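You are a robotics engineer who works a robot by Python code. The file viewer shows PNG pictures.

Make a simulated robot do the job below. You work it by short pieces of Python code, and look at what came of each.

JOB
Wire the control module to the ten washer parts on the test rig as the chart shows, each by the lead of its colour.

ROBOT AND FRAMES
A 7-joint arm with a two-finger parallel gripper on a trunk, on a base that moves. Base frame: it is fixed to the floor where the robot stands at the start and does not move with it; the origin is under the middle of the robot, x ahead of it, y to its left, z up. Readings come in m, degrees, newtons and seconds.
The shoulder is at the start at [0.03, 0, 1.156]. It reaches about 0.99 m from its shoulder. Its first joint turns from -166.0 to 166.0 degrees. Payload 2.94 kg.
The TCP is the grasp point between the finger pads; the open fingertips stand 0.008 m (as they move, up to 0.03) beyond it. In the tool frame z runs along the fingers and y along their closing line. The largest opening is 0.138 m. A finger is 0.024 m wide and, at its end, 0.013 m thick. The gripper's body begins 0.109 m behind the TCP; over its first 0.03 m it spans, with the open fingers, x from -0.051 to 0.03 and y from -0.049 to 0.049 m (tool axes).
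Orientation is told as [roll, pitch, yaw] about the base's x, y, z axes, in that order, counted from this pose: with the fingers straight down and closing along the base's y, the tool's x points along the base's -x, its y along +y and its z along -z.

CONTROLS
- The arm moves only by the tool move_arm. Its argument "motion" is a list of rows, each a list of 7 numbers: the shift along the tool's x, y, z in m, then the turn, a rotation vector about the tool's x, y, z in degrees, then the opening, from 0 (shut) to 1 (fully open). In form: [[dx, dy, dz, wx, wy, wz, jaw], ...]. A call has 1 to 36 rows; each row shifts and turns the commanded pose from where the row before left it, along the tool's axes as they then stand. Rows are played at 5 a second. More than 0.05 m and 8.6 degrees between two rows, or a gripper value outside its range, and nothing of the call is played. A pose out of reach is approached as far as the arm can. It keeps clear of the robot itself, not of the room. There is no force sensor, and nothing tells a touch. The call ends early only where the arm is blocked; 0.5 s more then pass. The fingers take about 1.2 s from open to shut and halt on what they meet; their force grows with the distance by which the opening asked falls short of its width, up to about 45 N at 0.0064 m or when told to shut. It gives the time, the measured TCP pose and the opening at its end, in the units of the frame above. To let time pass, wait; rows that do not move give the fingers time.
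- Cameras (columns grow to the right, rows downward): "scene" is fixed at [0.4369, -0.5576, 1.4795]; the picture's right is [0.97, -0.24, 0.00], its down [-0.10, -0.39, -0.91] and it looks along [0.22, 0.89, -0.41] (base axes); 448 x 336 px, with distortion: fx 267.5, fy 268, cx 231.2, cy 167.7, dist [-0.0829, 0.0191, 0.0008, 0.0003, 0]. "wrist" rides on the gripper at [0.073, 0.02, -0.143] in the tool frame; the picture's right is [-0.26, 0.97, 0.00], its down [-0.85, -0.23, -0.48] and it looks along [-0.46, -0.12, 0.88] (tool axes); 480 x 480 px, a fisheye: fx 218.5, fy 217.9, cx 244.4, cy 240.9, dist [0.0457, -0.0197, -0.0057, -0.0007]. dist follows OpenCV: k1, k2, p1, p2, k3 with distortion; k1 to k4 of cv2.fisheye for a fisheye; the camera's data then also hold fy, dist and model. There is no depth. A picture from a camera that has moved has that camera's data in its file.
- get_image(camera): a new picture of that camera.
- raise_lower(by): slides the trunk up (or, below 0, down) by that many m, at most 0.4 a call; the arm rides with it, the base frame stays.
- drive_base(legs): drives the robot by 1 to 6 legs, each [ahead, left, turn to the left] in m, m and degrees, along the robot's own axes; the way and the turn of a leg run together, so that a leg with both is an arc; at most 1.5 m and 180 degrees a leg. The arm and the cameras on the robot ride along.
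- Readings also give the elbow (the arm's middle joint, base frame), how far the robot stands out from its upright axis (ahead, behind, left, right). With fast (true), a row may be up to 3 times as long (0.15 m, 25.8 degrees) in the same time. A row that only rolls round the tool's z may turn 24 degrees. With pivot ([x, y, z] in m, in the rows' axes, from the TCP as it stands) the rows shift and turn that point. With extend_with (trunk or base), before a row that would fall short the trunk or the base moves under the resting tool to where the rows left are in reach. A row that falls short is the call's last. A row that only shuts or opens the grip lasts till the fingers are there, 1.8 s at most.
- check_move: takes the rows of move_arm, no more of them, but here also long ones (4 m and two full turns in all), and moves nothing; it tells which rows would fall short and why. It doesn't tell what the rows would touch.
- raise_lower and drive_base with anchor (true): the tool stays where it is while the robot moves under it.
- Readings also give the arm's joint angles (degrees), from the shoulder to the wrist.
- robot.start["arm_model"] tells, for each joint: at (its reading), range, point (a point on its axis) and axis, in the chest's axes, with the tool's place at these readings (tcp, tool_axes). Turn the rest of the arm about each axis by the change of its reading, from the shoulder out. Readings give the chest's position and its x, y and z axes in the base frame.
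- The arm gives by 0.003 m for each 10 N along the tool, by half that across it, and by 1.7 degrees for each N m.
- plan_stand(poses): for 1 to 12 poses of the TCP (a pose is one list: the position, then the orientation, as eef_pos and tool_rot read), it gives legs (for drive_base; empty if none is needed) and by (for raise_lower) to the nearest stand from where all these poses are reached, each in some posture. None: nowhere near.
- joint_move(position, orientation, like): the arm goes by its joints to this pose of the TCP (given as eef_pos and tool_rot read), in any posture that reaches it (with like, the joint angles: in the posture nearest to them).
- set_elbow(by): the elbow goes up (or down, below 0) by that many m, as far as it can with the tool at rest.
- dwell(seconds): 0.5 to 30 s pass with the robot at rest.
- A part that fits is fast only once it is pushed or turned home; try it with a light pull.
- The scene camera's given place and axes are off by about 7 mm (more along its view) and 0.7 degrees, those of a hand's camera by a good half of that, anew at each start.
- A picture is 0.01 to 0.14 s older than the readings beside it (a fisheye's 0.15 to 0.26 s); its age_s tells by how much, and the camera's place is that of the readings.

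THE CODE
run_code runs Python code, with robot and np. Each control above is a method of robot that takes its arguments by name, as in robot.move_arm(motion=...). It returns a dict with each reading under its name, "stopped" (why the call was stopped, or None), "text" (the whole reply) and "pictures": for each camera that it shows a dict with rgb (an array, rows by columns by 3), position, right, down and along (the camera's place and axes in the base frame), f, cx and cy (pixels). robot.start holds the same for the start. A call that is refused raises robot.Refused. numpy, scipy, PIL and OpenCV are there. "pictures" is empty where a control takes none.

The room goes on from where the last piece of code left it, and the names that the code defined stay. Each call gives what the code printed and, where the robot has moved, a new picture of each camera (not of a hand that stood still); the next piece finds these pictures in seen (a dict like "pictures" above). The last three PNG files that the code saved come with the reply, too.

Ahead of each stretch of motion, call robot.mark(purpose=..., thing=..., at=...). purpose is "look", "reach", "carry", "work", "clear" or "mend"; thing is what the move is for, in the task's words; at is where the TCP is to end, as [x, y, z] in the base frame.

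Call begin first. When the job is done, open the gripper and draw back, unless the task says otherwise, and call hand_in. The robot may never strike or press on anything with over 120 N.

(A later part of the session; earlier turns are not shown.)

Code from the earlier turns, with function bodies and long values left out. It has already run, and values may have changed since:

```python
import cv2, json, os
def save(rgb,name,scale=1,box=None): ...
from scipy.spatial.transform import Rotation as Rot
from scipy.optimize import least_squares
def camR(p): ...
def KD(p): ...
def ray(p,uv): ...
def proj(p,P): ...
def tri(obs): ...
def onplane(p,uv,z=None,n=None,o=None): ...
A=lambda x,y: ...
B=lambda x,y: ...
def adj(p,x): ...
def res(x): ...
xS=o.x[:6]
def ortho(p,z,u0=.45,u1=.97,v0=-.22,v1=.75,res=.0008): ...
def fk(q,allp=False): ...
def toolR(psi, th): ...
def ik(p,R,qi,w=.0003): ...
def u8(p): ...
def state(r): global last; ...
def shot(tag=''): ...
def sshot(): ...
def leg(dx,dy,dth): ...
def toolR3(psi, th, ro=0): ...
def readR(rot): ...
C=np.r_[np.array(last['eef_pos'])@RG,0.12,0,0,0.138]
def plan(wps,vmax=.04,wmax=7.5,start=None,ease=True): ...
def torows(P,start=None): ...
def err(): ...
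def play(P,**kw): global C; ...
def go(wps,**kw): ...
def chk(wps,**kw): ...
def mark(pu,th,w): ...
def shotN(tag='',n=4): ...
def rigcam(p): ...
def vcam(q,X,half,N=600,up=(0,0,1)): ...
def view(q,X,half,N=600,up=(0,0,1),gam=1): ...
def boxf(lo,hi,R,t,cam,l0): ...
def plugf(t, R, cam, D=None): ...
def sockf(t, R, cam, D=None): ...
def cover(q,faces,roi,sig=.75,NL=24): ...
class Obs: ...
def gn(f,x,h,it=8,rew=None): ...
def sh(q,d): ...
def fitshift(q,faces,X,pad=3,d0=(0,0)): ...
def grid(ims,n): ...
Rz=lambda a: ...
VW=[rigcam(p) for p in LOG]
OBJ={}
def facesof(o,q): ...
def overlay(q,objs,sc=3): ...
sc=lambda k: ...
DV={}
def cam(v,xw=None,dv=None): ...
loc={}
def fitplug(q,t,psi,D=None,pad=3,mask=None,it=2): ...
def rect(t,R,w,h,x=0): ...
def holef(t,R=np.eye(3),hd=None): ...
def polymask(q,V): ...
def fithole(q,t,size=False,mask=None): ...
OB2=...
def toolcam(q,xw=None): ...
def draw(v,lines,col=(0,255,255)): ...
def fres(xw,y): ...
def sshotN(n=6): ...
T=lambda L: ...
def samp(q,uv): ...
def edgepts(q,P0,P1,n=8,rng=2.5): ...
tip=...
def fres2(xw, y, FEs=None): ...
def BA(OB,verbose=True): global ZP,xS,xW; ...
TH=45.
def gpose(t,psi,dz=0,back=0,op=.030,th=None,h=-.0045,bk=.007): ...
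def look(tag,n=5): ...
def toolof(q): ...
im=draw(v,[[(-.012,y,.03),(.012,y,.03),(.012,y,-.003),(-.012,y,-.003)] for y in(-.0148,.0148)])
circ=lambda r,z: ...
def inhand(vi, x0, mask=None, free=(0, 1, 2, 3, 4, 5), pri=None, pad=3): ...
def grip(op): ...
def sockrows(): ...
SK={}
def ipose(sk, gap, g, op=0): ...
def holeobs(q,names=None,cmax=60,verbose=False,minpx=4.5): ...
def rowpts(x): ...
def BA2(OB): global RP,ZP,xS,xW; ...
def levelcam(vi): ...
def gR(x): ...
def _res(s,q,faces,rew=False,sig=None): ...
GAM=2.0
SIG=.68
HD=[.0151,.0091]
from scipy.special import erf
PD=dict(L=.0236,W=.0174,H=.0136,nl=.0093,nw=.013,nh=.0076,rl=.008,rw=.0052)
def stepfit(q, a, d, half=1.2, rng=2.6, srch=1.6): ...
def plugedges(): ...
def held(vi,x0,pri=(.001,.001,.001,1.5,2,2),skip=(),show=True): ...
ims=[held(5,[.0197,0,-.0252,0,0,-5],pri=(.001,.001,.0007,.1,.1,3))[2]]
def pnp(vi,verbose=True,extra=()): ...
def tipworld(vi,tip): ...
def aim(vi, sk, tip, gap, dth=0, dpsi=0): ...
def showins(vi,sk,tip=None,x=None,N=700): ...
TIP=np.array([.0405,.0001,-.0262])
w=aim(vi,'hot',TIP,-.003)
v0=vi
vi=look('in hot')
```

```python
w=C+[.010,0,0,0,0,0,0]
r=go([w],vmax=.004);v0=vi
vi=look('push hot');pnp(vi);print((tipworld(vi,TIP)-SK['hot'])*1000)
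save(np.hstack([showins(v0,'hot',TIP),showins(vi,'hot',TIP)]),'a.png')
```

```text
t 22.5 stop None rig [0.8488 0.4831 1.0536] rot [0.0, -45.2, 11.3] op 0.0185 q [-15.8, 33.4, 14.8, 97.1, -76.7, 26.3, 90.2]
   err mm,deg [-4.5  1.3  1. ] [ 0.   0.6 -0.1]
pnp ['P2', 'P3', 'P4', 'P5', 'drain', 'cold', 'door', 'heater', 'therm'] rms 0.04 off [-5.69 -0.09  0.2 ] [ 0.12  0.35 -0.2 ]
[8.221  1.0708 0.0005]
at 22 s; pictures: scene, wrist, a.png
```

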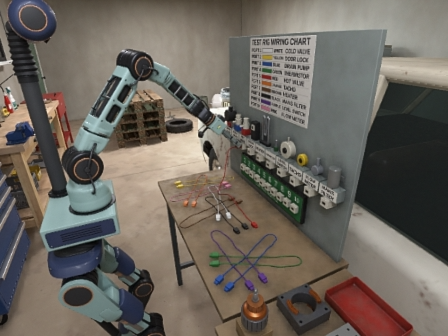

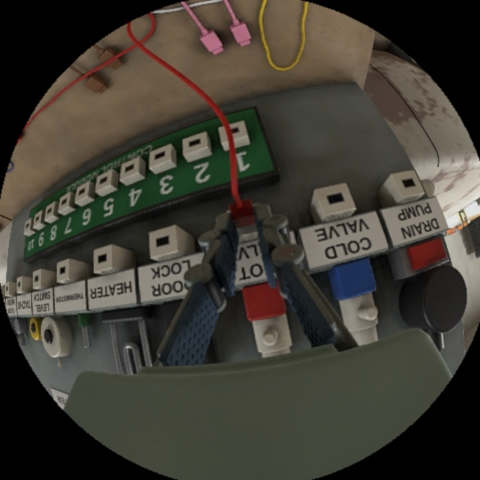

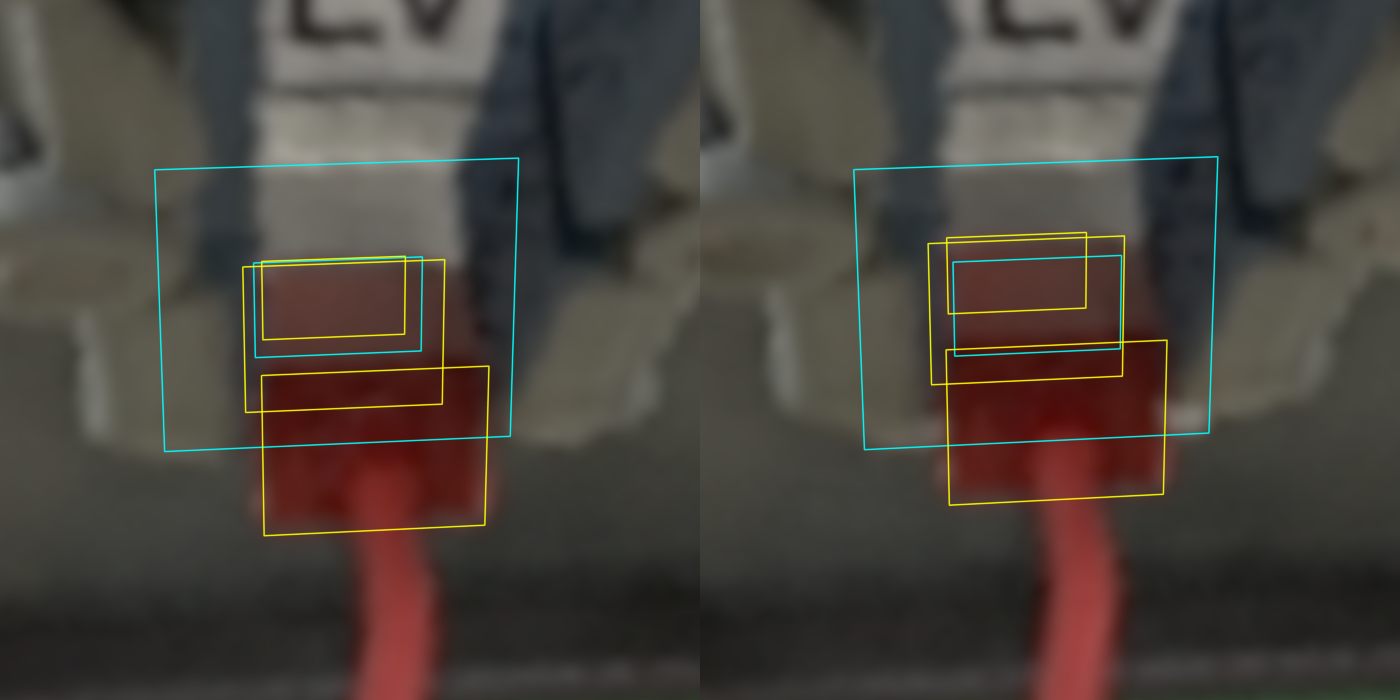

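```python
w=C+[.0025,0,0,0,0,0,0]
r=go([w],vmax=.004);v0=vi
vi=look('push2 hot');pnp(vi);print((tipworld(vi,TIP)-SK['hot'])*1000)
ims=[held(v,[.0194,0,-.0254,0,1,0],skip=('nose','front'))[2] for v in(9,10,11,12)]
save(grid(ims,2),'a.png')
```

```text
t 22.8 stop None rig [0.849  0.4829 1.0537] rot [0.0, -45.1, 11.5] op 0.0182 q [-15.6, 33.6, 14.9, 96.9, -76.4, 26.3, 89.6]
   err mm,deg [-6.8  1.2  1.1] [-0.   0.7  0.1]
pnp ['P2', 'P3', 'P4', 'P5', 'drain', 'cold', 'door', 'heater', 'therm'] rms 0.04 off [-6.9  -0.14  0.18] [ 0.11  0.32 -0.17]
[ 9.5286  1.0255 -0.0019]
held [ 18.32  -0.5  -25.74] [-0.2  5.1 -0.2] sd [1.09 0.28 0.71 0.87 1.56 1.27] tip [ 39.34  -0.57 -27.62]
     {'botL': [0.0, 0.3], 'botR': [0.1, -0.5], 'rearR': [0.1, -0.2, 1.1], 'rearTop': [-0.0, -0.0, -0.2, -0.1, -0.0], 'topR': [-0.9, -0.8, 0.3], 'botLs': [0.1]}
held [ 18.97  -0.14 -25.7 ] [0.3 4.3 2.5] sd [0.85 0.31 0.58 1.08 1.53 1.97] tip [ 39.99   0.77 -27.28]
     {'botL': [0.1, 0.0], 'botR': [-0.4, 0.3], 'rearR': [0.0, -1.1, 0.9, 1.1], 'rearTop': [0.0, -0.0, -0.1, -0.3, 0.1], 'topR': [-1.0, -0.1], 'botLs': [-0.3, 0.2]}
held [ 19.02  -0.33 -25.58] [-1.5  3.8 -0.8] sd [0.84 0.24 0.57 1.03 1.49 1.49] tip [ 40.08  -0.62 -26.98]
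     {'botL': [0.1, 0.2], 'botR': [-0.1, 0.1], 'rearR': [0.4, -0.2, 1.5], 'rearTop': [-0.1, -0.0, -0.1, 0.0, 0.1], 'topR': [-0.6, -0.3, 0.9], 'botLs': [0.0, 0.1]}
held [ 18.63  -0.34 -25.4 ] [-2.1  3.7 -2.1] sd [0.94 0.23 0.61 0.98 1.52 1.34] tip [ 39.67  -1.13 -26.75]
     {'botL': [0.2, 0.1], 'botR': [-0.1, 0.2], 'rearR': [0.5, 0.1], 'rearTop': [-0.1, -0.1, -0.0, 0.1, 0.0], 'topR': [-0.5, -0.2, 0.6], 'botLs': [-0.3, 0.1]}
at 23 s; pictures: scene, wrist, a.png
```

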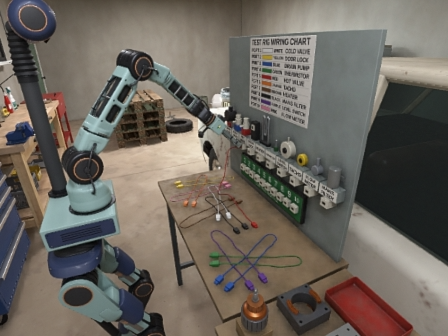

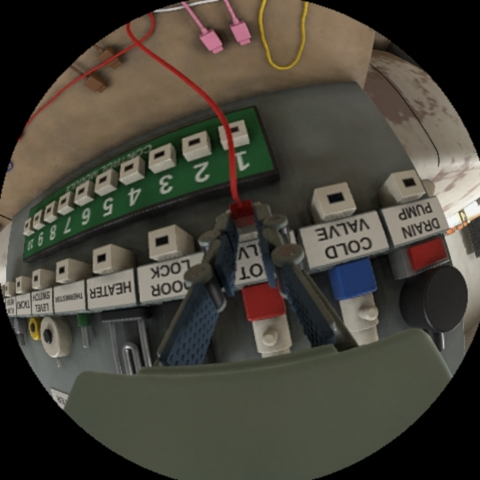

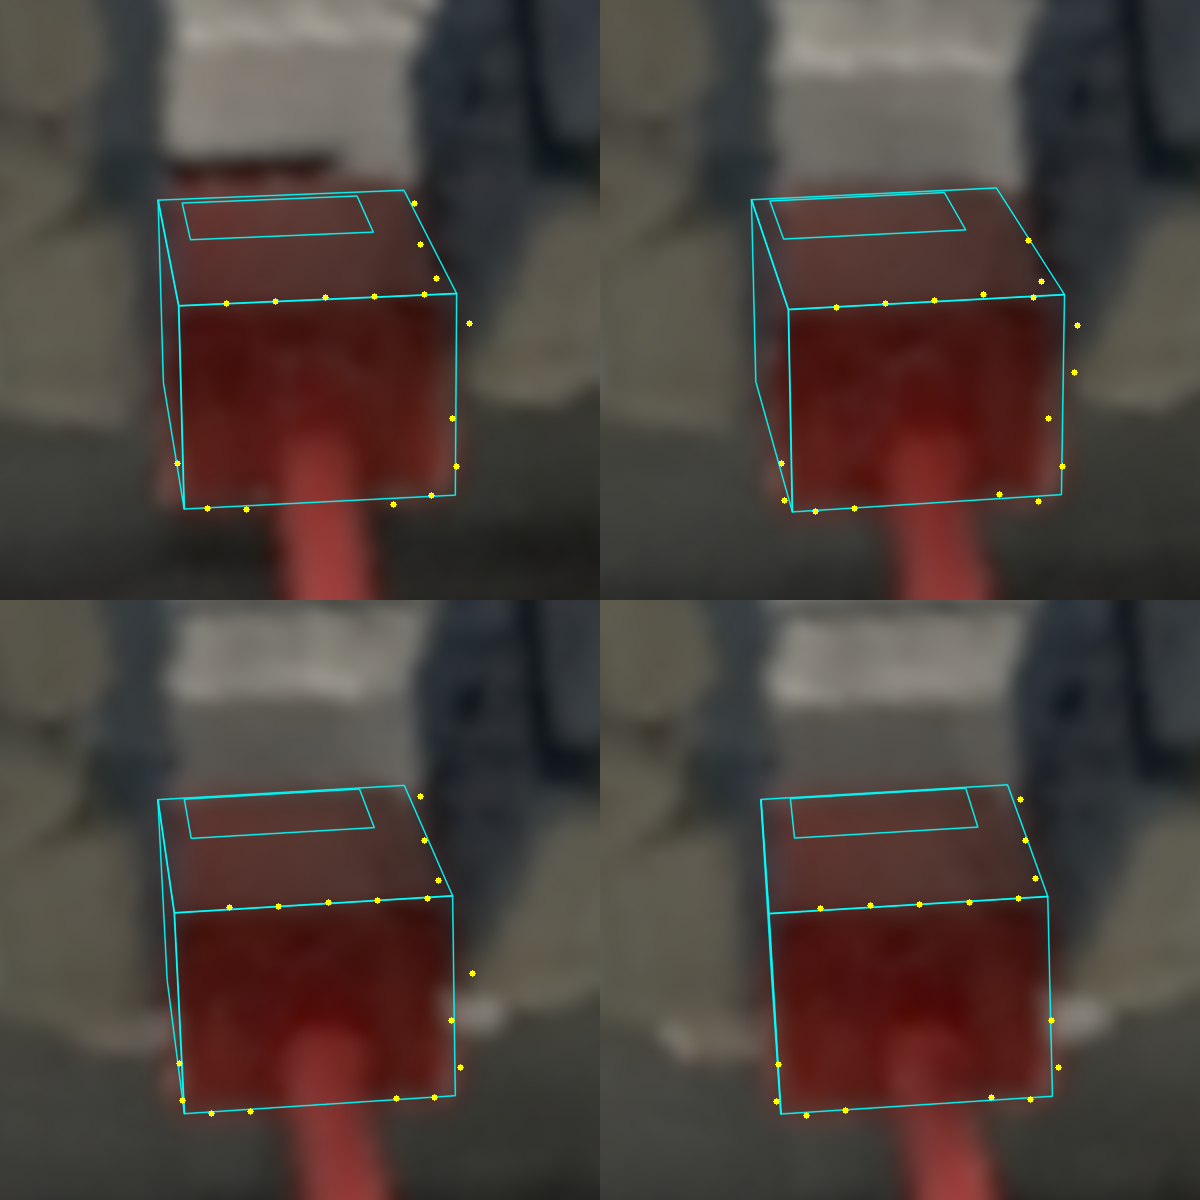

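```python
w=C+[.002,0,0,0,0,0,0]
r=go([w],vmax=.004);v0=vi
vi=look('push3 hot');pnp(vi);print((tipworld(vi,TIP)-SK['hot'])*1000)
def handshift(va,vb):
    # image shift of the held plug's rear face between two pictures, in mm (right, down in the upright view)
    a,b=[view(levelcam(v),[.008,0,-.0254],.012,120)['rgb'].astype(np.float32) for v in(va,vb)]
    return a,b
ims=[view(levelcam(v),[.015,0,-.02],.025,600,gam=.6)['rgb'] for v in(11,12,13)]
save(np.hstack(ims),'a.png')
sq=adj(rigcam(sshotN()),xS);save(view(sq,SK['hot'],.06,700)['rgb'],'b.png')
```

```text
t 23.1 stop None rig [0.8491 0.4828 1.0537] rot [0.0, -45.1, 11.4] op 0.0182 q [-15.5, 33.6, 15.0, 96.7, -76.1, 26.4, 89.1]
   err mm,deg [-8.7  1.   1.1] [-0.   0.7  0. ]
pnp ['P2', 'P3', 'P4', 'P5', 'drain', 'cold', 'door', 'heater', 'therm'] rms 0.05 off [-8.67 -0.33  0.23] [ 0.05  0.45 -0.05]
[ 9.7042  0.8977 -0.0399]
at 23 s; pictures: scene, wrist, a.png, b.png
```

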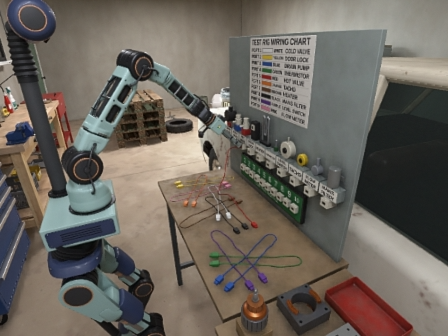

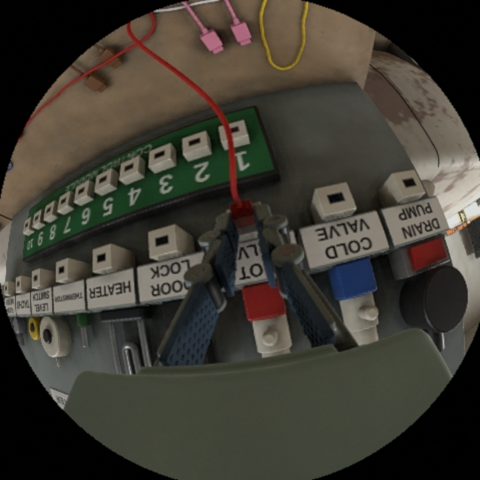

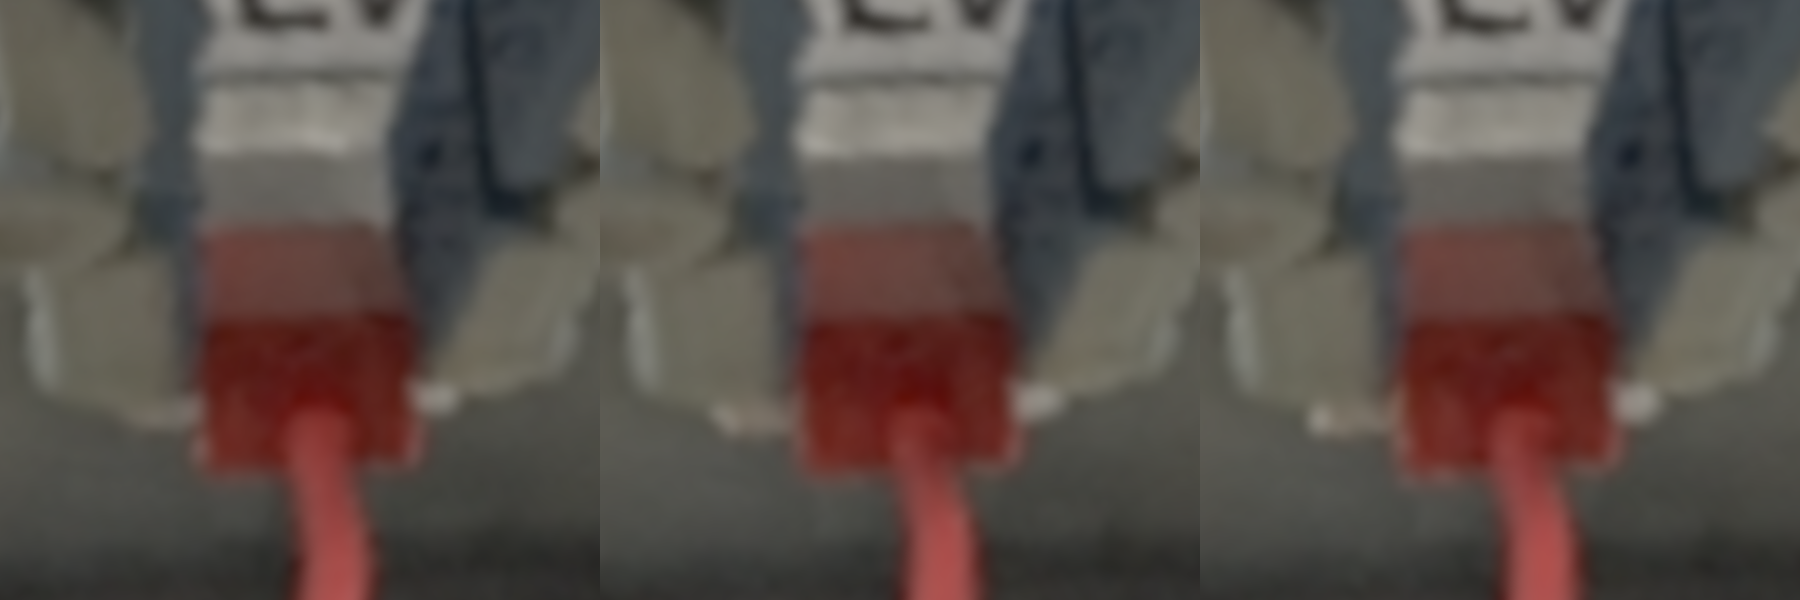

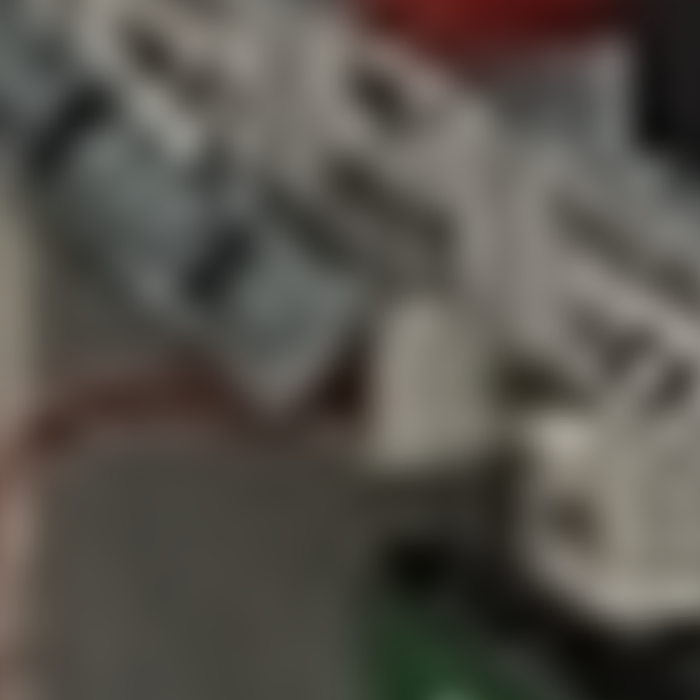

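```python
w=C+[-.0087-.0025,0,0,0,0,0,0]
mark('work','light pull on the red plug',w)
r=go([w],vmax=.006);v0=vi
vi=look('pull hot');pnp(vi);print((tipworld(vi,TIP)-SK['hot'])*1000)
sq=adj(rigcam(sshotN()),xS);save(ortho(adj(sshotN(),xS),ZP),'a.png')
q=cam(vi);print(fitplug(sq,np.array([.775,.14,ZP]),-60,pad=2)[:3])
```

```text
t 24.1 stop None rig [0.8487 0.4827 1.0532] rot [0.1, -45.8, 11.3] op 0.0182 q [-16.6, 32.9, 13.7, 98.1, -79.0, 25.6, 92.8]
   err mm,deg [2.2 0.9 0.6] [ 0.07 -0.   -0.03]
pnp ['P2', 'P3', 'P4', 'P5', 'drain', 'cold', 'door', 'heater', 'therm'] rms 0.04 off [ 2.26 -0.52 -0.19] [ 0.15 -0.3  -0.03]
[9.7623 0.7696 0.0761]
(array([  0.772 ,   0.1414, -70.9403]), np.float64(13.931358595087179), array([0.0004, 0.0006, 2.4278]))
at 24 s; pictures: scene, wrist, a.png
```

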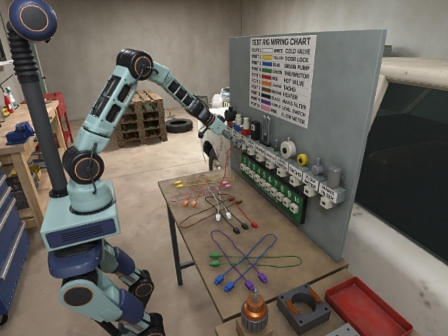

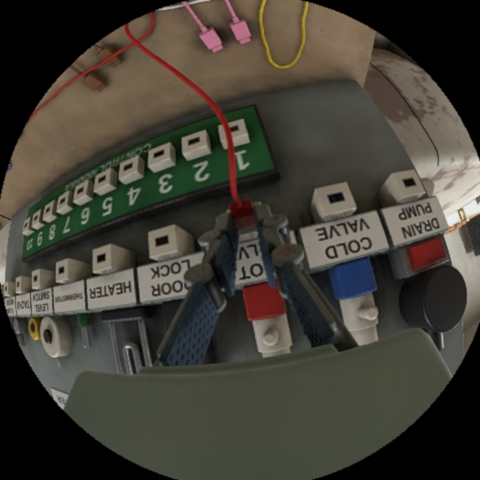

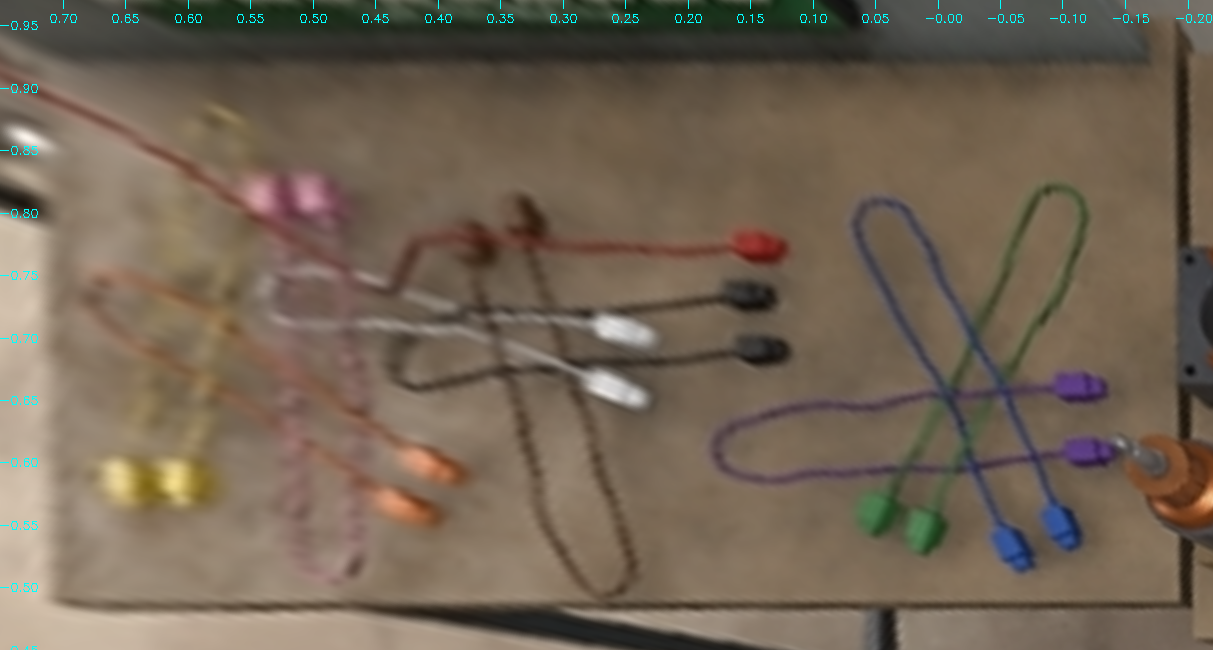

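```python
def findplug(q,t,psi,span=(-20,0,20),pad=2):
    best=None
    for d in span:
        try: x,c,sd,ob=fitplug(q,np.r_[t[:2],ZP],psi+d,pad=pad)
        except Exception as e: continue
        if best is None or c<best[1]: best=(x,c,sd,ob)
    return best
x,c,sd,ob=findplug(sq,[.772,.141],-93);print(x,c,sd)
x2,c,sd,ob=findplug(cam(vi),x[:2],-93);print(x2,c,sd)
OBJ['red1'].update(t=np.r_[x[:2],ZP],psi=(x[2]+x2[2])/2)
def release(name):
    w=C.copy();w[6]=.030;w[0]+=.002;mark('clear',name,w+[-.045,0,.04,0,0,0,0]);play([w,w])
    return w+[-.04,0,.035,0,0,0,0]
o=OBJ['red1'];w=gpose(o['t'],o['psi'],.04,.012)
a=release('red plug in the hot valve')
wps=[a,[.745,.36,1.06,-35,45,0,.03],[.76,.23,.95,-80,45,0,.03],w]
chk(wps);mark('reach','red lead, second plug',w)
r=go(wps)
vi=look('pre red1');pnp(vi);q=cam(vi)
x,c,sd,ob=findplug(q,o['t'],o['psi'],(-8,0,8));print(x,c,sd)
save(ob.pic(300),'b.png');save(sshotN()['rgb'],'a.png',5,(170,100,350,260))
```

```text
[  0.772    0.1446 -88.2656] 9.370212391034622 [0.0003 0.0006 1.5577]
[  0.7728   0.1418 -94.4223] 12.671533817373504 [0.0003 0.0004 0.8838]
t 24.7 stop None rig [0.8497 0.4817 1.052 ] rot [0.1, -45.9, 11.4] op 0.0301 q [-16.4, 33.0, 13.8, 97.7, -78.6, 25.6, 92.3]
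   err mm,deg [ 1.1 -0.1 -0.6] [ 0.07 -0.1   0.07]
16 every row is in reach
t 28.4 stop None rig [0.7737 0.1778 0.8746] rot [0.2, -45.0, -80.0] op 0.0301 q [-11.8, 60.8, -0.4, 76.8, -48.8, 65.4, 133.7]
   err mm,deg [0.9 1.4 0.3] [-0.   -0.14  0.09]
pnp ['P6', 'P7', 'P8'] rms 0.08 off [-0.5   0.46 -0.25] [-0.3   0.01 -0.02]
[  0.7726   0.1452 -87.7827] 31.609777536157132 [0.0001 0.0001 0.2186]
at 28 s; pictures: scene, wrist, b.png, a.png
```

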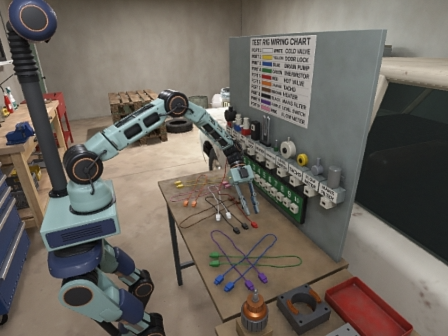

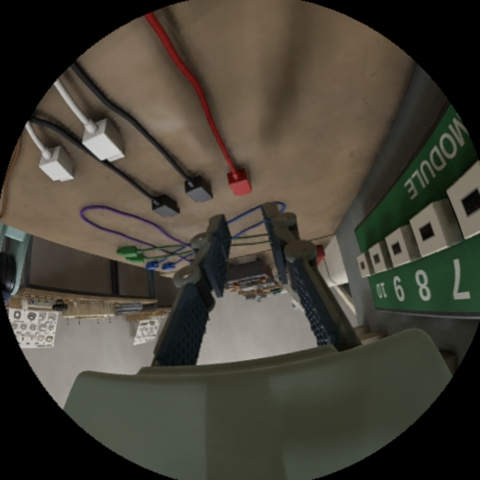

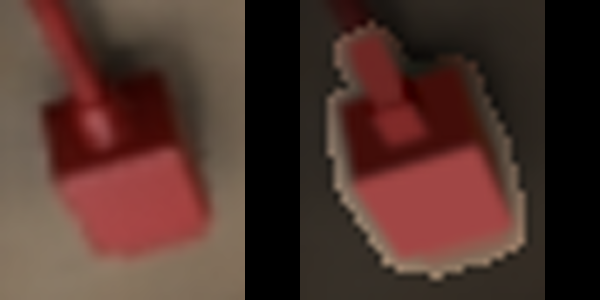

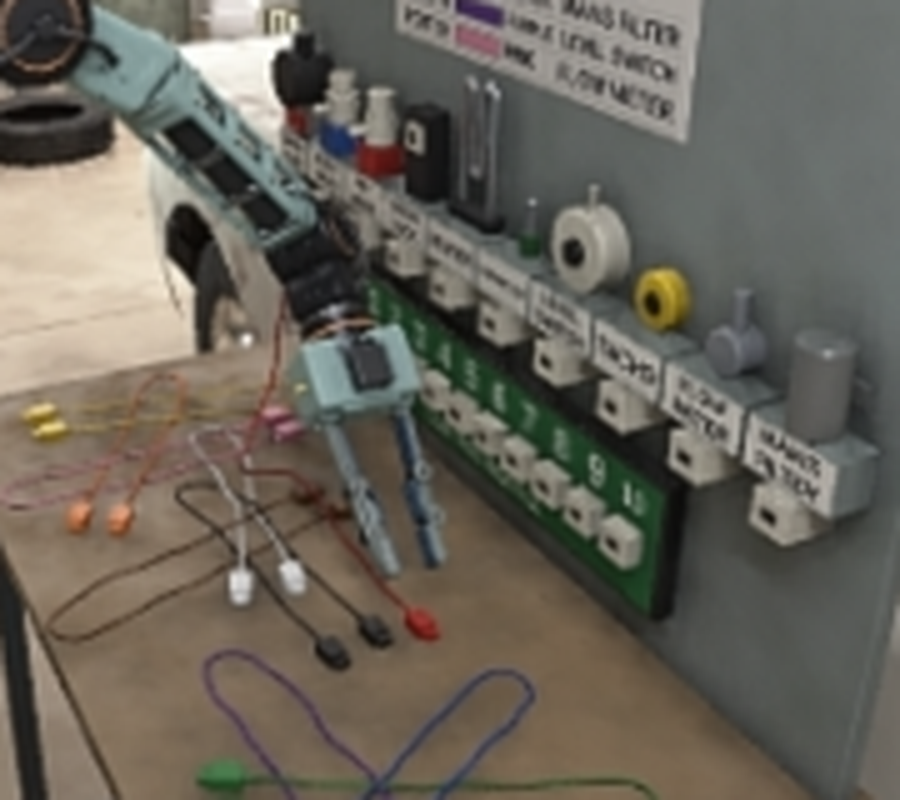

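```python
def grasp(name,x,vi,th=None,h=-.0045,psi=None):
    global GP
    off=toolof(cam(vi))[0]-C[:3];off[2]*=.5
    psi=x[2] if psi is None else psi;psi=psi+360*np.round((C[3]-psi)/360)
    t=np.r_[x[:2],ZP];w=gpose(t-off,psi,h=h,op=C[6]);w0=gpose(t-off,psi,.012,.002,h=h,op=C[6])
    mark('reach',name,w);r=go([w0,w],vmax=.02)
    va=look('at '+name)
    z0=-.0297-h
    xx,c,sd,ob,lc=inhand(va,[.0197,0,z0,0,0,0],free=(0,1,5),pad=2);print('at grasp',(xx[:3]*1000).round(1),xx[5].round(1),round(c));GP=xx
    return va,xx,ob
def standoff(sk,gap,tip,dth=.8):
    w=np.r_[0,0,0,0,TH+dth,0,0.];w[:3]=SK[sk]-[gap,0,0]-toolR3(*w[3:6])@toolR(0,TH).T@tip-np.array([-.001,-.0008,0]);return w
def carry(name,wps,w):
    a=w+[-.02,0,0,0,0,0,0];P=plan(list(wps)+[a],vmax=.035);P=np.vstack([P,plan([w],vmax=.007,start=a,ease=False)])
    r=robot.check_move(motion=torows(P[:36]));print(len(P),r['text'])
    if 'every row' not in r['text']: raise RuntimeError('reach')
    mark('carry',name,w);return play(P)
va,xx,ob=grasp('red lead, second plug',x,vi)
assert abs(xx[1])<.003 and abs(xx[0]-.0197)<.004
grip(0)
TIP=np.array([.0405,-.0004,-.0262]);w=standoff('P5',.012,TIP)
carry('red lead to port 5',[C+[0,.005,.04,0,0,0,0],[.775,.23,.92,-40,45,0,0]],w)
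vi=look('front P5');pnp(vi)
x,tip,im=held(vi,[.0195,-.0003,-.0254,0,1.5,0],pri=(.0007,.0004,.0007,.5,1.5,.7))
print((tipworld(vi,tip)-SK['P5'])*1000)
save(np.hstack([im,showins(vi,'P5',tip,N=600),view(levelcam(va),xx[:3],.03,600,gam=.7)['rgb']]),'a.png');save(VW[vi]['rgb'][::-1,::-1],'b.png',2)
```

```text
t 29.5 stop None rig [0.7719 0.1659 0.8354] rot [0.1, -45.0, -76.3] op 0.0296 q [-11.3, 63.6, -0.9, 79.3, -53.2, 59.5, 136.1]
   err mm,deg [-0.4  1.4  1. ] [ 0.   -0.07  0.15]
at grasp [ 14.2   0.  -25.2] -0.7 39
Traceback (most recent call last):
  File "code35", line 20, in <module>
    assert abs(xx[1])<.003 and abs(xx[0]-.0197)<.004
           ^^^^^^^^^^^^^^^^^^^^^^^^^^^^^^^^^^^^^^^^^
AssertionError
at 30 s; pictures: scene, wrist
```

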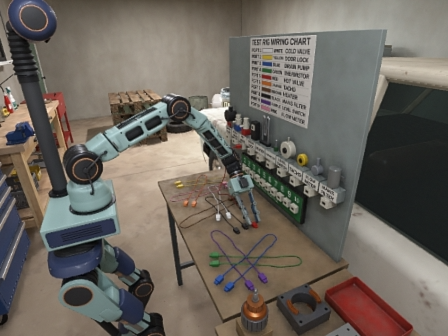

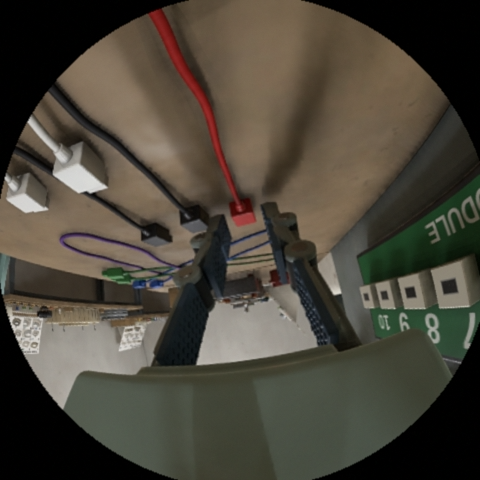

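```python
def locate(vi,plugs=(),verbose=True):
    DV.pop(vi,None)
    for it in range(2):
        q=cam(vi);H=holeobs(q,cmax=45);X=[SK[n] for n,_ in H];U=[u for _,u in H];sg=[.12]*len(H);nm=[n for n,_ in H]
        for n in plugs:
            o=OBJ[n];uv,c,ob=fitshift(q,facesof(o,q),o['t'],pad=2);X.append(o['t']);U.append(uv);sg.append(np.hypot(.15,.0004*218/np.linalg.norm(o['t']-q['position'])));nm.append(n)
        X=np.array(X);U=np.array(U);sg=np.array(sg)[:,None]
        o=least_squares(lambda d:np.r_[((proj(cam(vi,dv=d),X)-U)/sg).ravel(),d[:3]/.002,d[3:]/.0007],np.zeros(6),x_scale=.001,loss='soft_l1',f_scale=2);DV[vi]=o.x
    p,R=toolof(cam(vi))
    if verbose: print('loc',nm,(o.fun[:-6].reshape(-1,2)*sg).round(1).tolist(),'off',((p-VW[vi]['C'][:3])*1000).round(2),Rot.from_matrix(R@toolR3(*VW[vi]['C'][3:6]).T).as_rotvec(degrees=True).round(2))
vp=va-1
for n in('black0','black1','white0','white1'): OBJ[n]['psi']=findplug(cam(vp),OBJ[n]['t'],OBJ[n]['psi'],(0,))[0][2]
for v in(vp,va): locate(v,['black0','black1','white0','white1'])
o=dict(kind='p',t=np.r_[.7726,.1452,ZP],psi=-88.)
ob2=[(cam(v),fitshift(cam(v),facesof(o,cam(v)),o['t'],pad=2)[0]) for v in(vp,va)];X,e=tri(ob2);print(X,e,ZP)
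for v in(vp,va): print(findplug(cam(v),o['t'],-88,(0,))[0])
p,R=toolof(cam(va));print(toolR(0,TH)@R.T@(X-p))
print(inhand(5,[.0197,0,-.0252,0,0,-4],free=(0,1,5),pad=2)[0])
save(np.hstack([view(levelcam(v),[.0197,0,-.0252],.03,600,gam=.7)['rgb'] for v in(5,va)]),'a.png')
```

```text
loc ['P6', 'P7', 'P8', 'black0', 'black1', 'white0', 'white1'] [[-0.3, -0.0], [0.1, -0.0], [0.2, 0.1], [-0.2, 0.5], [-0.1, 0.3], [-0.7, -1.6], [0.4, -1.2]] off [-0.42  0.79 -0.63] [-0.31 -0.17 -0.2 ]
loc ['P7', 'P8', 'black0', 'black1', 'white0', 'white1'] [[-0.1, 0.1], [0.1, -0.0], [0.1, 0.7], [0.2, 0.7], [-0.1, -0.7], [-0.1, -1.8]] off [-0.28 -0.13  1.28] [-0.31 -0.23  0.09]
[0.7723 0.143  0.8072] [array([-0.1,  0.2]), array([ 0.1, -0.2])] 0.8091232635972688
[  0.7729   0.1461 -87.9031]
[  0.7724   0.1468 -88.336 ]
[ 0.0212 -0.0007 -0.0286]
[ 0.0185 -0.     -0.0252  0.      0.     -3.3684]
at 30 s; pictures: a.png
```

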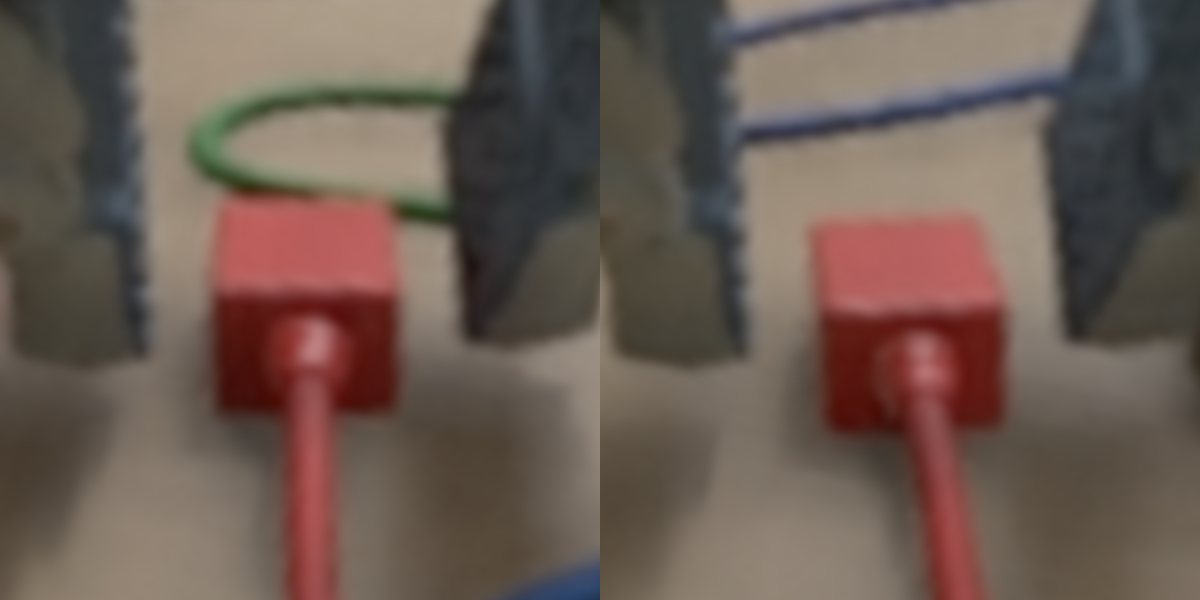

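```python
OBJ['red1b']=dict(kind='p',t=np.r_[.7724,.1445,ZP],psi=-88.)
OB3=[o for o in OB2 if o[0]=='S']
for v,n,uv,sg in OB2:
    if v=='S': continue
    if n in SK: OB3.append((v,n,uv,sg))
    else:
        o=OBJ[n];q=cam(v);OB3.append((v,n,fitshift(q,facesof(o,q),o['t'],pad=2)[0],sg))
def addview(v,plugs,OBx):
    q=cam(v)
    for n,uv in holeobs(q,cmax=45): OBx.append((v,n,uv,.15))
    for n in plugs: o=OBJ[n];OBx.append((v,n,fitshift(q,facesof(o,q),o['t'],pad=2)[0],.25))
for v in(vp,va): addview(v,['black0','black1','white0','white1','red1b'],OB3)
for (v,n),xx in loc.items():
    if v in(7,8): OBJ[n]['psi']=xx[2];o=OBJ[n];OB3.append((v,n,fitshift(cam(v),facesof(o,cam(v)),o['t'],pad=2)[0],.25))
addview(9,['pink0','pink1','brown1'],OB3);addview(14,[],OB3);addview(5,['red0','red1'],OB3)
BA2(OB3)
p,R=toolof(cam(va));print(toolR(0,TH)@R.T@(OBJ['red1b']['t']-p),p-C[:3])
p,R=toolof(cam(5));print(toolR(0,TH)@R.T@(OBJ['red0']['t']-p),p-VW[5]['C'][:3])
for v in(8,9,10,11,12,13,14):
    pnp(v,False);print(v,(tipworld(v,[.0405,.0001,-.0262])-SK['hot'])*1000,(toolof(cam(v))[0]-VW[v]['C'][:3])*1000)
print(held(7,[.0197,0,-.0252,0,0,0])[0])
```

```text
xW [-0.0043  0.0054 -0.001  -0.0015  0.0007  0.0049] sd [0.0009 0.0012 0.0009 0.0004 0.0007 0.0006] 
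ZP 0.8083158286700673 0.0009238700055502499 cost 411.5806312418294 
RP [ 891.6004  295.4221  906.5102   48.0599  880.8449  229.4715 1026.8428   84.12     -0.2186] [0.5237 0.6048 0.8779 0.0603 0.481  0.605  0.8396 0.0994 1.3782]
0 22 rms 0.18 [0.0004 0.0016 0.0005 0.0002 0.0001 0.0001] [('pink0', array([-0. ,  0.5]))]
1 33 rms 0.43 [-0.0008  0.0002 -0.0005  0.      0.0002 -0.0003] [('red1', array([-3. ,  1.6]))]
2 33 rms 0.35 [ 0.0012  0.0015 -0.0002  0.0007 -0.0001  0.    ] [('red1', array([-1.5,  2.3]))]
3 20 rms 1.23 [ 0.0028  0.0041 -0.0058 -0.0011 -0.0002 -0.0003] [('red1', array([-0.7,  7.7]))]
4 9 rms 0.32 [ 0.0015  0.0004  0.0001  0.0003 -0.0005 -0.0004] [('red1', array([-0.2, -0.9])), ('P9', array([-0.7,  0.3]))]
5 2 rms 0.1 [-0.0015 -0.001   0.0006  0.0001  0.0007 -0.0015] []
7 6 rms 0.1 [ 0.001   0.0002 -0.0019 -0.0002  0.0001  0.    ] []
8 13 rms 0.06 [ 0.0013 -0.0016 -0.0005  0.0004  0.0001  0.0002] []
9 13 rms 0.06 [-0.002  -0.0007 -0.0007 -0.0001 -0.0002 -0.0003] []
14 9 rms 0.04 [-0.0009 -0.0011  0.001   0.0001  0.0005 -0.0005] []
15 8 rms 0.23 [-0.0034 -0.0011  0.0028  0.0006 -0.0015  0.0013] [('white0', array([-0.3, -0.6]))]
16 7 rms 0.2 [-0.0007 -0.0005  0.0028  0.0002  0.0004  0.0019] []
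S 17 rms 8.2 None [('green0', array([0.7, 0.2])), ('green1', array([0.6, 0.3])), ('purple1', array([-0. ,  0.6])), ('red1', array([-43.6, -19.6])), ('pink0', array([-0.8, -0.1])), ('pink1', array([0.2, 0.7]))]
[ 0.0182  0.0002 -0.0272] [-0.      0.0004  0.001 ]
[ 0.0187 -0.0001 -0.0255] [-0.0003 -0.0002 -0.0005]
8 [-22.2114  -1.8984  -2.1645] [ 1.8979 -0.0925 -1.1547]
9 [-5.6726 -1.0379  0.6022] [-0.4831 -0.4242 -0.0264]
10 [ 2.0562 -0.386   0.1363] [-1.1869 -0.2012  0.1628]
11 [8.0937 0.4925 0.092 ] [-5.0949  0.5347  0.2134]
12 [9.4152 0.4492 0.0803] [-6.2818  0.4786  0.1839]
13 [9.5782 0.3029 0.0417] [-8.0654  0.2649  0.2301]
14 [9.6456 0.1907 0.155 ] [ 2.8635  0.1014 -0.2016]
held [ 19.25   0.61 -25.57] [-0.9  1.7  0.3] sd [0.72 0.17 0.32 0.75 0.3  0.96] tip [ 40.34   0.73 -26.22]
     {'botL': [0.1, 0.2], 'botR': [-0.0, 0.3], 'rearR': [-0.1, 0.1, -0.2, 0.6], 'rearTop': [-0.3, -0.3, 0.0, 0.0, -0.0], 'topR': [-0.4, 0.5, -0.1], 'nose': [0.0, 0.2, -1.5], 'botLs': [0.1, 0.1]}
[ 0.0193  0.0006 -0.0256 -0.9292  1.744   0.3373]
at 30 s; pictures: none, as the robot has not moved
```

```python
OB3=[o for o in OB3 if o[1]!='red1']
BA2(OB3)
p,R=toolof(cam(va));print(toolR(0,TH)@R.T@(OBJ['red1b']['t']-p),p-C[:3])
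p,R=toolof(cam(5));print(toolR(0,TH)@R.T@(OBJ['red0']['t']-p),p-VW[5]['C'][:3])
x7,tip7,_=held(7,[.0195,0,-.0254,0,1,0])
for v in(8,9,10,11,12,13,14):
    pnp(v,False);print(v,(tipworld(v,tip7)-SK['hot'])*1000,(toolof(cam(v))[0]-VW[v]['C'][:3])*1000)
```

```text
xW [-0.004   0.0054 -0.0015 -0.0012  0.0009  0.0052] sd [0.001  0.0012 0.001  0.0004 0.0007 0.0006] 
ZP 0.8088055480161641 0.0009174726532960292 cost 82.63539656763362 
RP [ 891.5245  295.814   906.7112   48.0305  880.8991  229.9809 1026.914    84.0242   -0.5819] [0.5211 0.6045 0.8732 0.0602 0.4811 0.605  0.8356 0.0997 1.3901]
0 21 rms 0.17 [-0.0001  0.0021  0.0004  0.0003  0.0001  0.0001] [('pink0', array([-0. ,  0.5]))]
1 32 rms 0.11 [-0.0009  0.0005 -0.0006  0.0001  0.0002 -0.0002] []
2 32 rms 0.09 [ 0.0017  0.0017 -0.0001  0.0008  0.0001  0.0001] []
3 19 rms 0.11 [ 0.0028  0.0043 -0.0059 -0.0009 -0.0003 -0.0006] []
4 8 rms 0.14 [ 0.     -0.0009  0.0001  0.0007 -0.0009 -0.0005] []
5 1 rms 0.05 [-0.0009 -0.0001 -0.     -0.      0.0007  0.0001] []
7 6 rms 0.1 [ 0.0011  0.0001 -0.0018 -0.0002  0.0003  0.    ] []
8 13 rms 0.06 [ 0.0019 -0.0017 -0.0003  0.0004  0.      0.0001] []
9 13 rms 0.05 [-0.0014 -0.0007 -0.0005 -0.0002 -0.0002 -0.0004] []
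14 9 rms 0.04 [-0.0004 -0.0011  0.0013  0.0001  0.0005 -0.0006] []
15 8 rms 0.23 [-0.0038 -0.0012  0.0026  0.0005 -0.0015  0.0007] [('white0', array([-0.3, -0.6]))]
16 7 rms 0.21 [-0.0009 -0.0008  0.0026  0.      0.0004  0.0012] []
S 16 rms 0.32 None [('green0', array([0.6, 0.1])), ('green1', array([0.6, 0.2])), ('pink0', array([-0.9, -0.2])), ('pink1', array([0.1, 0.6]))]
[ 0.0182  0.0005 -0.0269] [-0.0002  0.001   0.0012]
[ 0.0168  0.0004 -0.0244] [-0.0005 -0.0017 -0.001 ]
held [ 19.3    0.84 -25.37] [-0.6  1.9  0.5] sd [0.68 0.17 0.31 0.73 0.3  0.99] tip [ 40.38   1.03 -26.06]
     {'botL': [0.1, 0.2], 'botR': [-0.0, 0.4], 'rearR': [-0.2, 0.0, 0.1, 0.2], 'rearTop': [-0.3, -0.2, 0.0, 0.1, -0.1], 'topR': [-0.5, 0.1, -0.1], 'nose': [0.0, -0.1], 'botLs': [0.1, 0.1]}
8 [-22.4149  -1.1714  -2.1887] [ 1.8009 -0.0826 -1.2275]
9 [-5.9019 -0.3107  0.5664] [-0.6031 -0.4171 -0.1027]
10 [1.8182 0.3476 0.0909] [-1.3192 -0.1834  0.072 ]
11 [7.8528 1.2052 0.0272] [-5.2319  0.5268  0.0952]
12 [9.1855 1.1697 0.0254] [-6.4036  0.4812  0.0816]
13 [ 9.3402  1.0414 -0.0018] [-8.1908  0.285   0.1443]
14 [9.3936 0.9204 0.1176] [ 2.7268  0.1058 -0.2798]
at 30 s; pictures: none, as the robot has not moved
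```

```python
w=C+np.r_[-.0015*Rz(C[3])[:,0]+[0,0,-.0017],0,0,0,0]
mark('reach','red lead, second plug',w);w2=w.copy();w2[6]=0
play([w,w2])
TIP=np.array([.0405,.0009,-.0262])
def standoff(sk,gap,tip,dth=.8):
    w=np.r_[0,0,0,0,TH+dth,0,0.];w[:3]=SK[sk]-[gap,0,0]-toolR3(*w[3:6])@toolR(0,TH).T@tip-np.array([-.0008,-.0003,0]);return w
w=standoff('P5',.012,TIP)
carry('red lead to port 5',[C+[0,.005,.04,0,0,0,0],[.775,.23,.92,-40,45,0,0]],w)
vi=look('front P5');pnp(vi)
x,tip,im=held(vi,[.0195,.0008,-.0254,0,1.5,0],pri=(.0007,.0004,.0007,.5,1.5,.7))
print((tipworld(vi,tip)-SK['P5'])*1000)
save(np.hstack([im,showins(vi,'P5',tip,N=600)]),'a.png');save(VW[vi]['rgb'][::-1,::-1],'b.png',2)
```

```text
t 30.4 stop None rig [0.7726 0.1666 0.8326] rot [0.1, -45.0, -76.3] op 0.0179 q [-11.5, 63.8, -0.9, 79.2, -53.2, 59.4, 136.3]
   err mm,deg [ 0.3  0.6 -0.1] [ 0.   -0.07  0.15]
18 every row is in reach
t 34.5 stop None rig [0.8396 0.2963 0.9318] rot [0.0, -45.7, 11.5] op 0.0184 q [9.6, 40.7, 18.7, 112.7, -146.6, 21.9, 143.2]
   err mm,deg [ 0.2  1.1 -0.5] [-0.   0.1  0.1]
pnp ['P1', 'P2', 'P3', 'P4', 'P7', 'P8', 'P9', 'P10', 'door', 'level', 'tacho'] rms 0.03 off [ 1.3  -0.48 -0.55] [ 0.01  0.01 -0.05]
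held [ 19.36   0.87 -24.51] [-0.3 -0.8  0. ] sd [0.69 0.22 0.53 0.59 1.52 0.67] tip [ 40.46   0.87 -24.22]
     {'botL': [0.8], 'rearR': [1.0, -0.6], 'topR': [0.1, -0.4, 1.3], 'front': [0.8], 'nose': [0.1, 0.1, 0.1], 'botLs': [-0.3, 0.1]}
[-9.9776 -0.2436  1.4162]
at 34 s; pictures: scene, wrist, a.png, b.png
```

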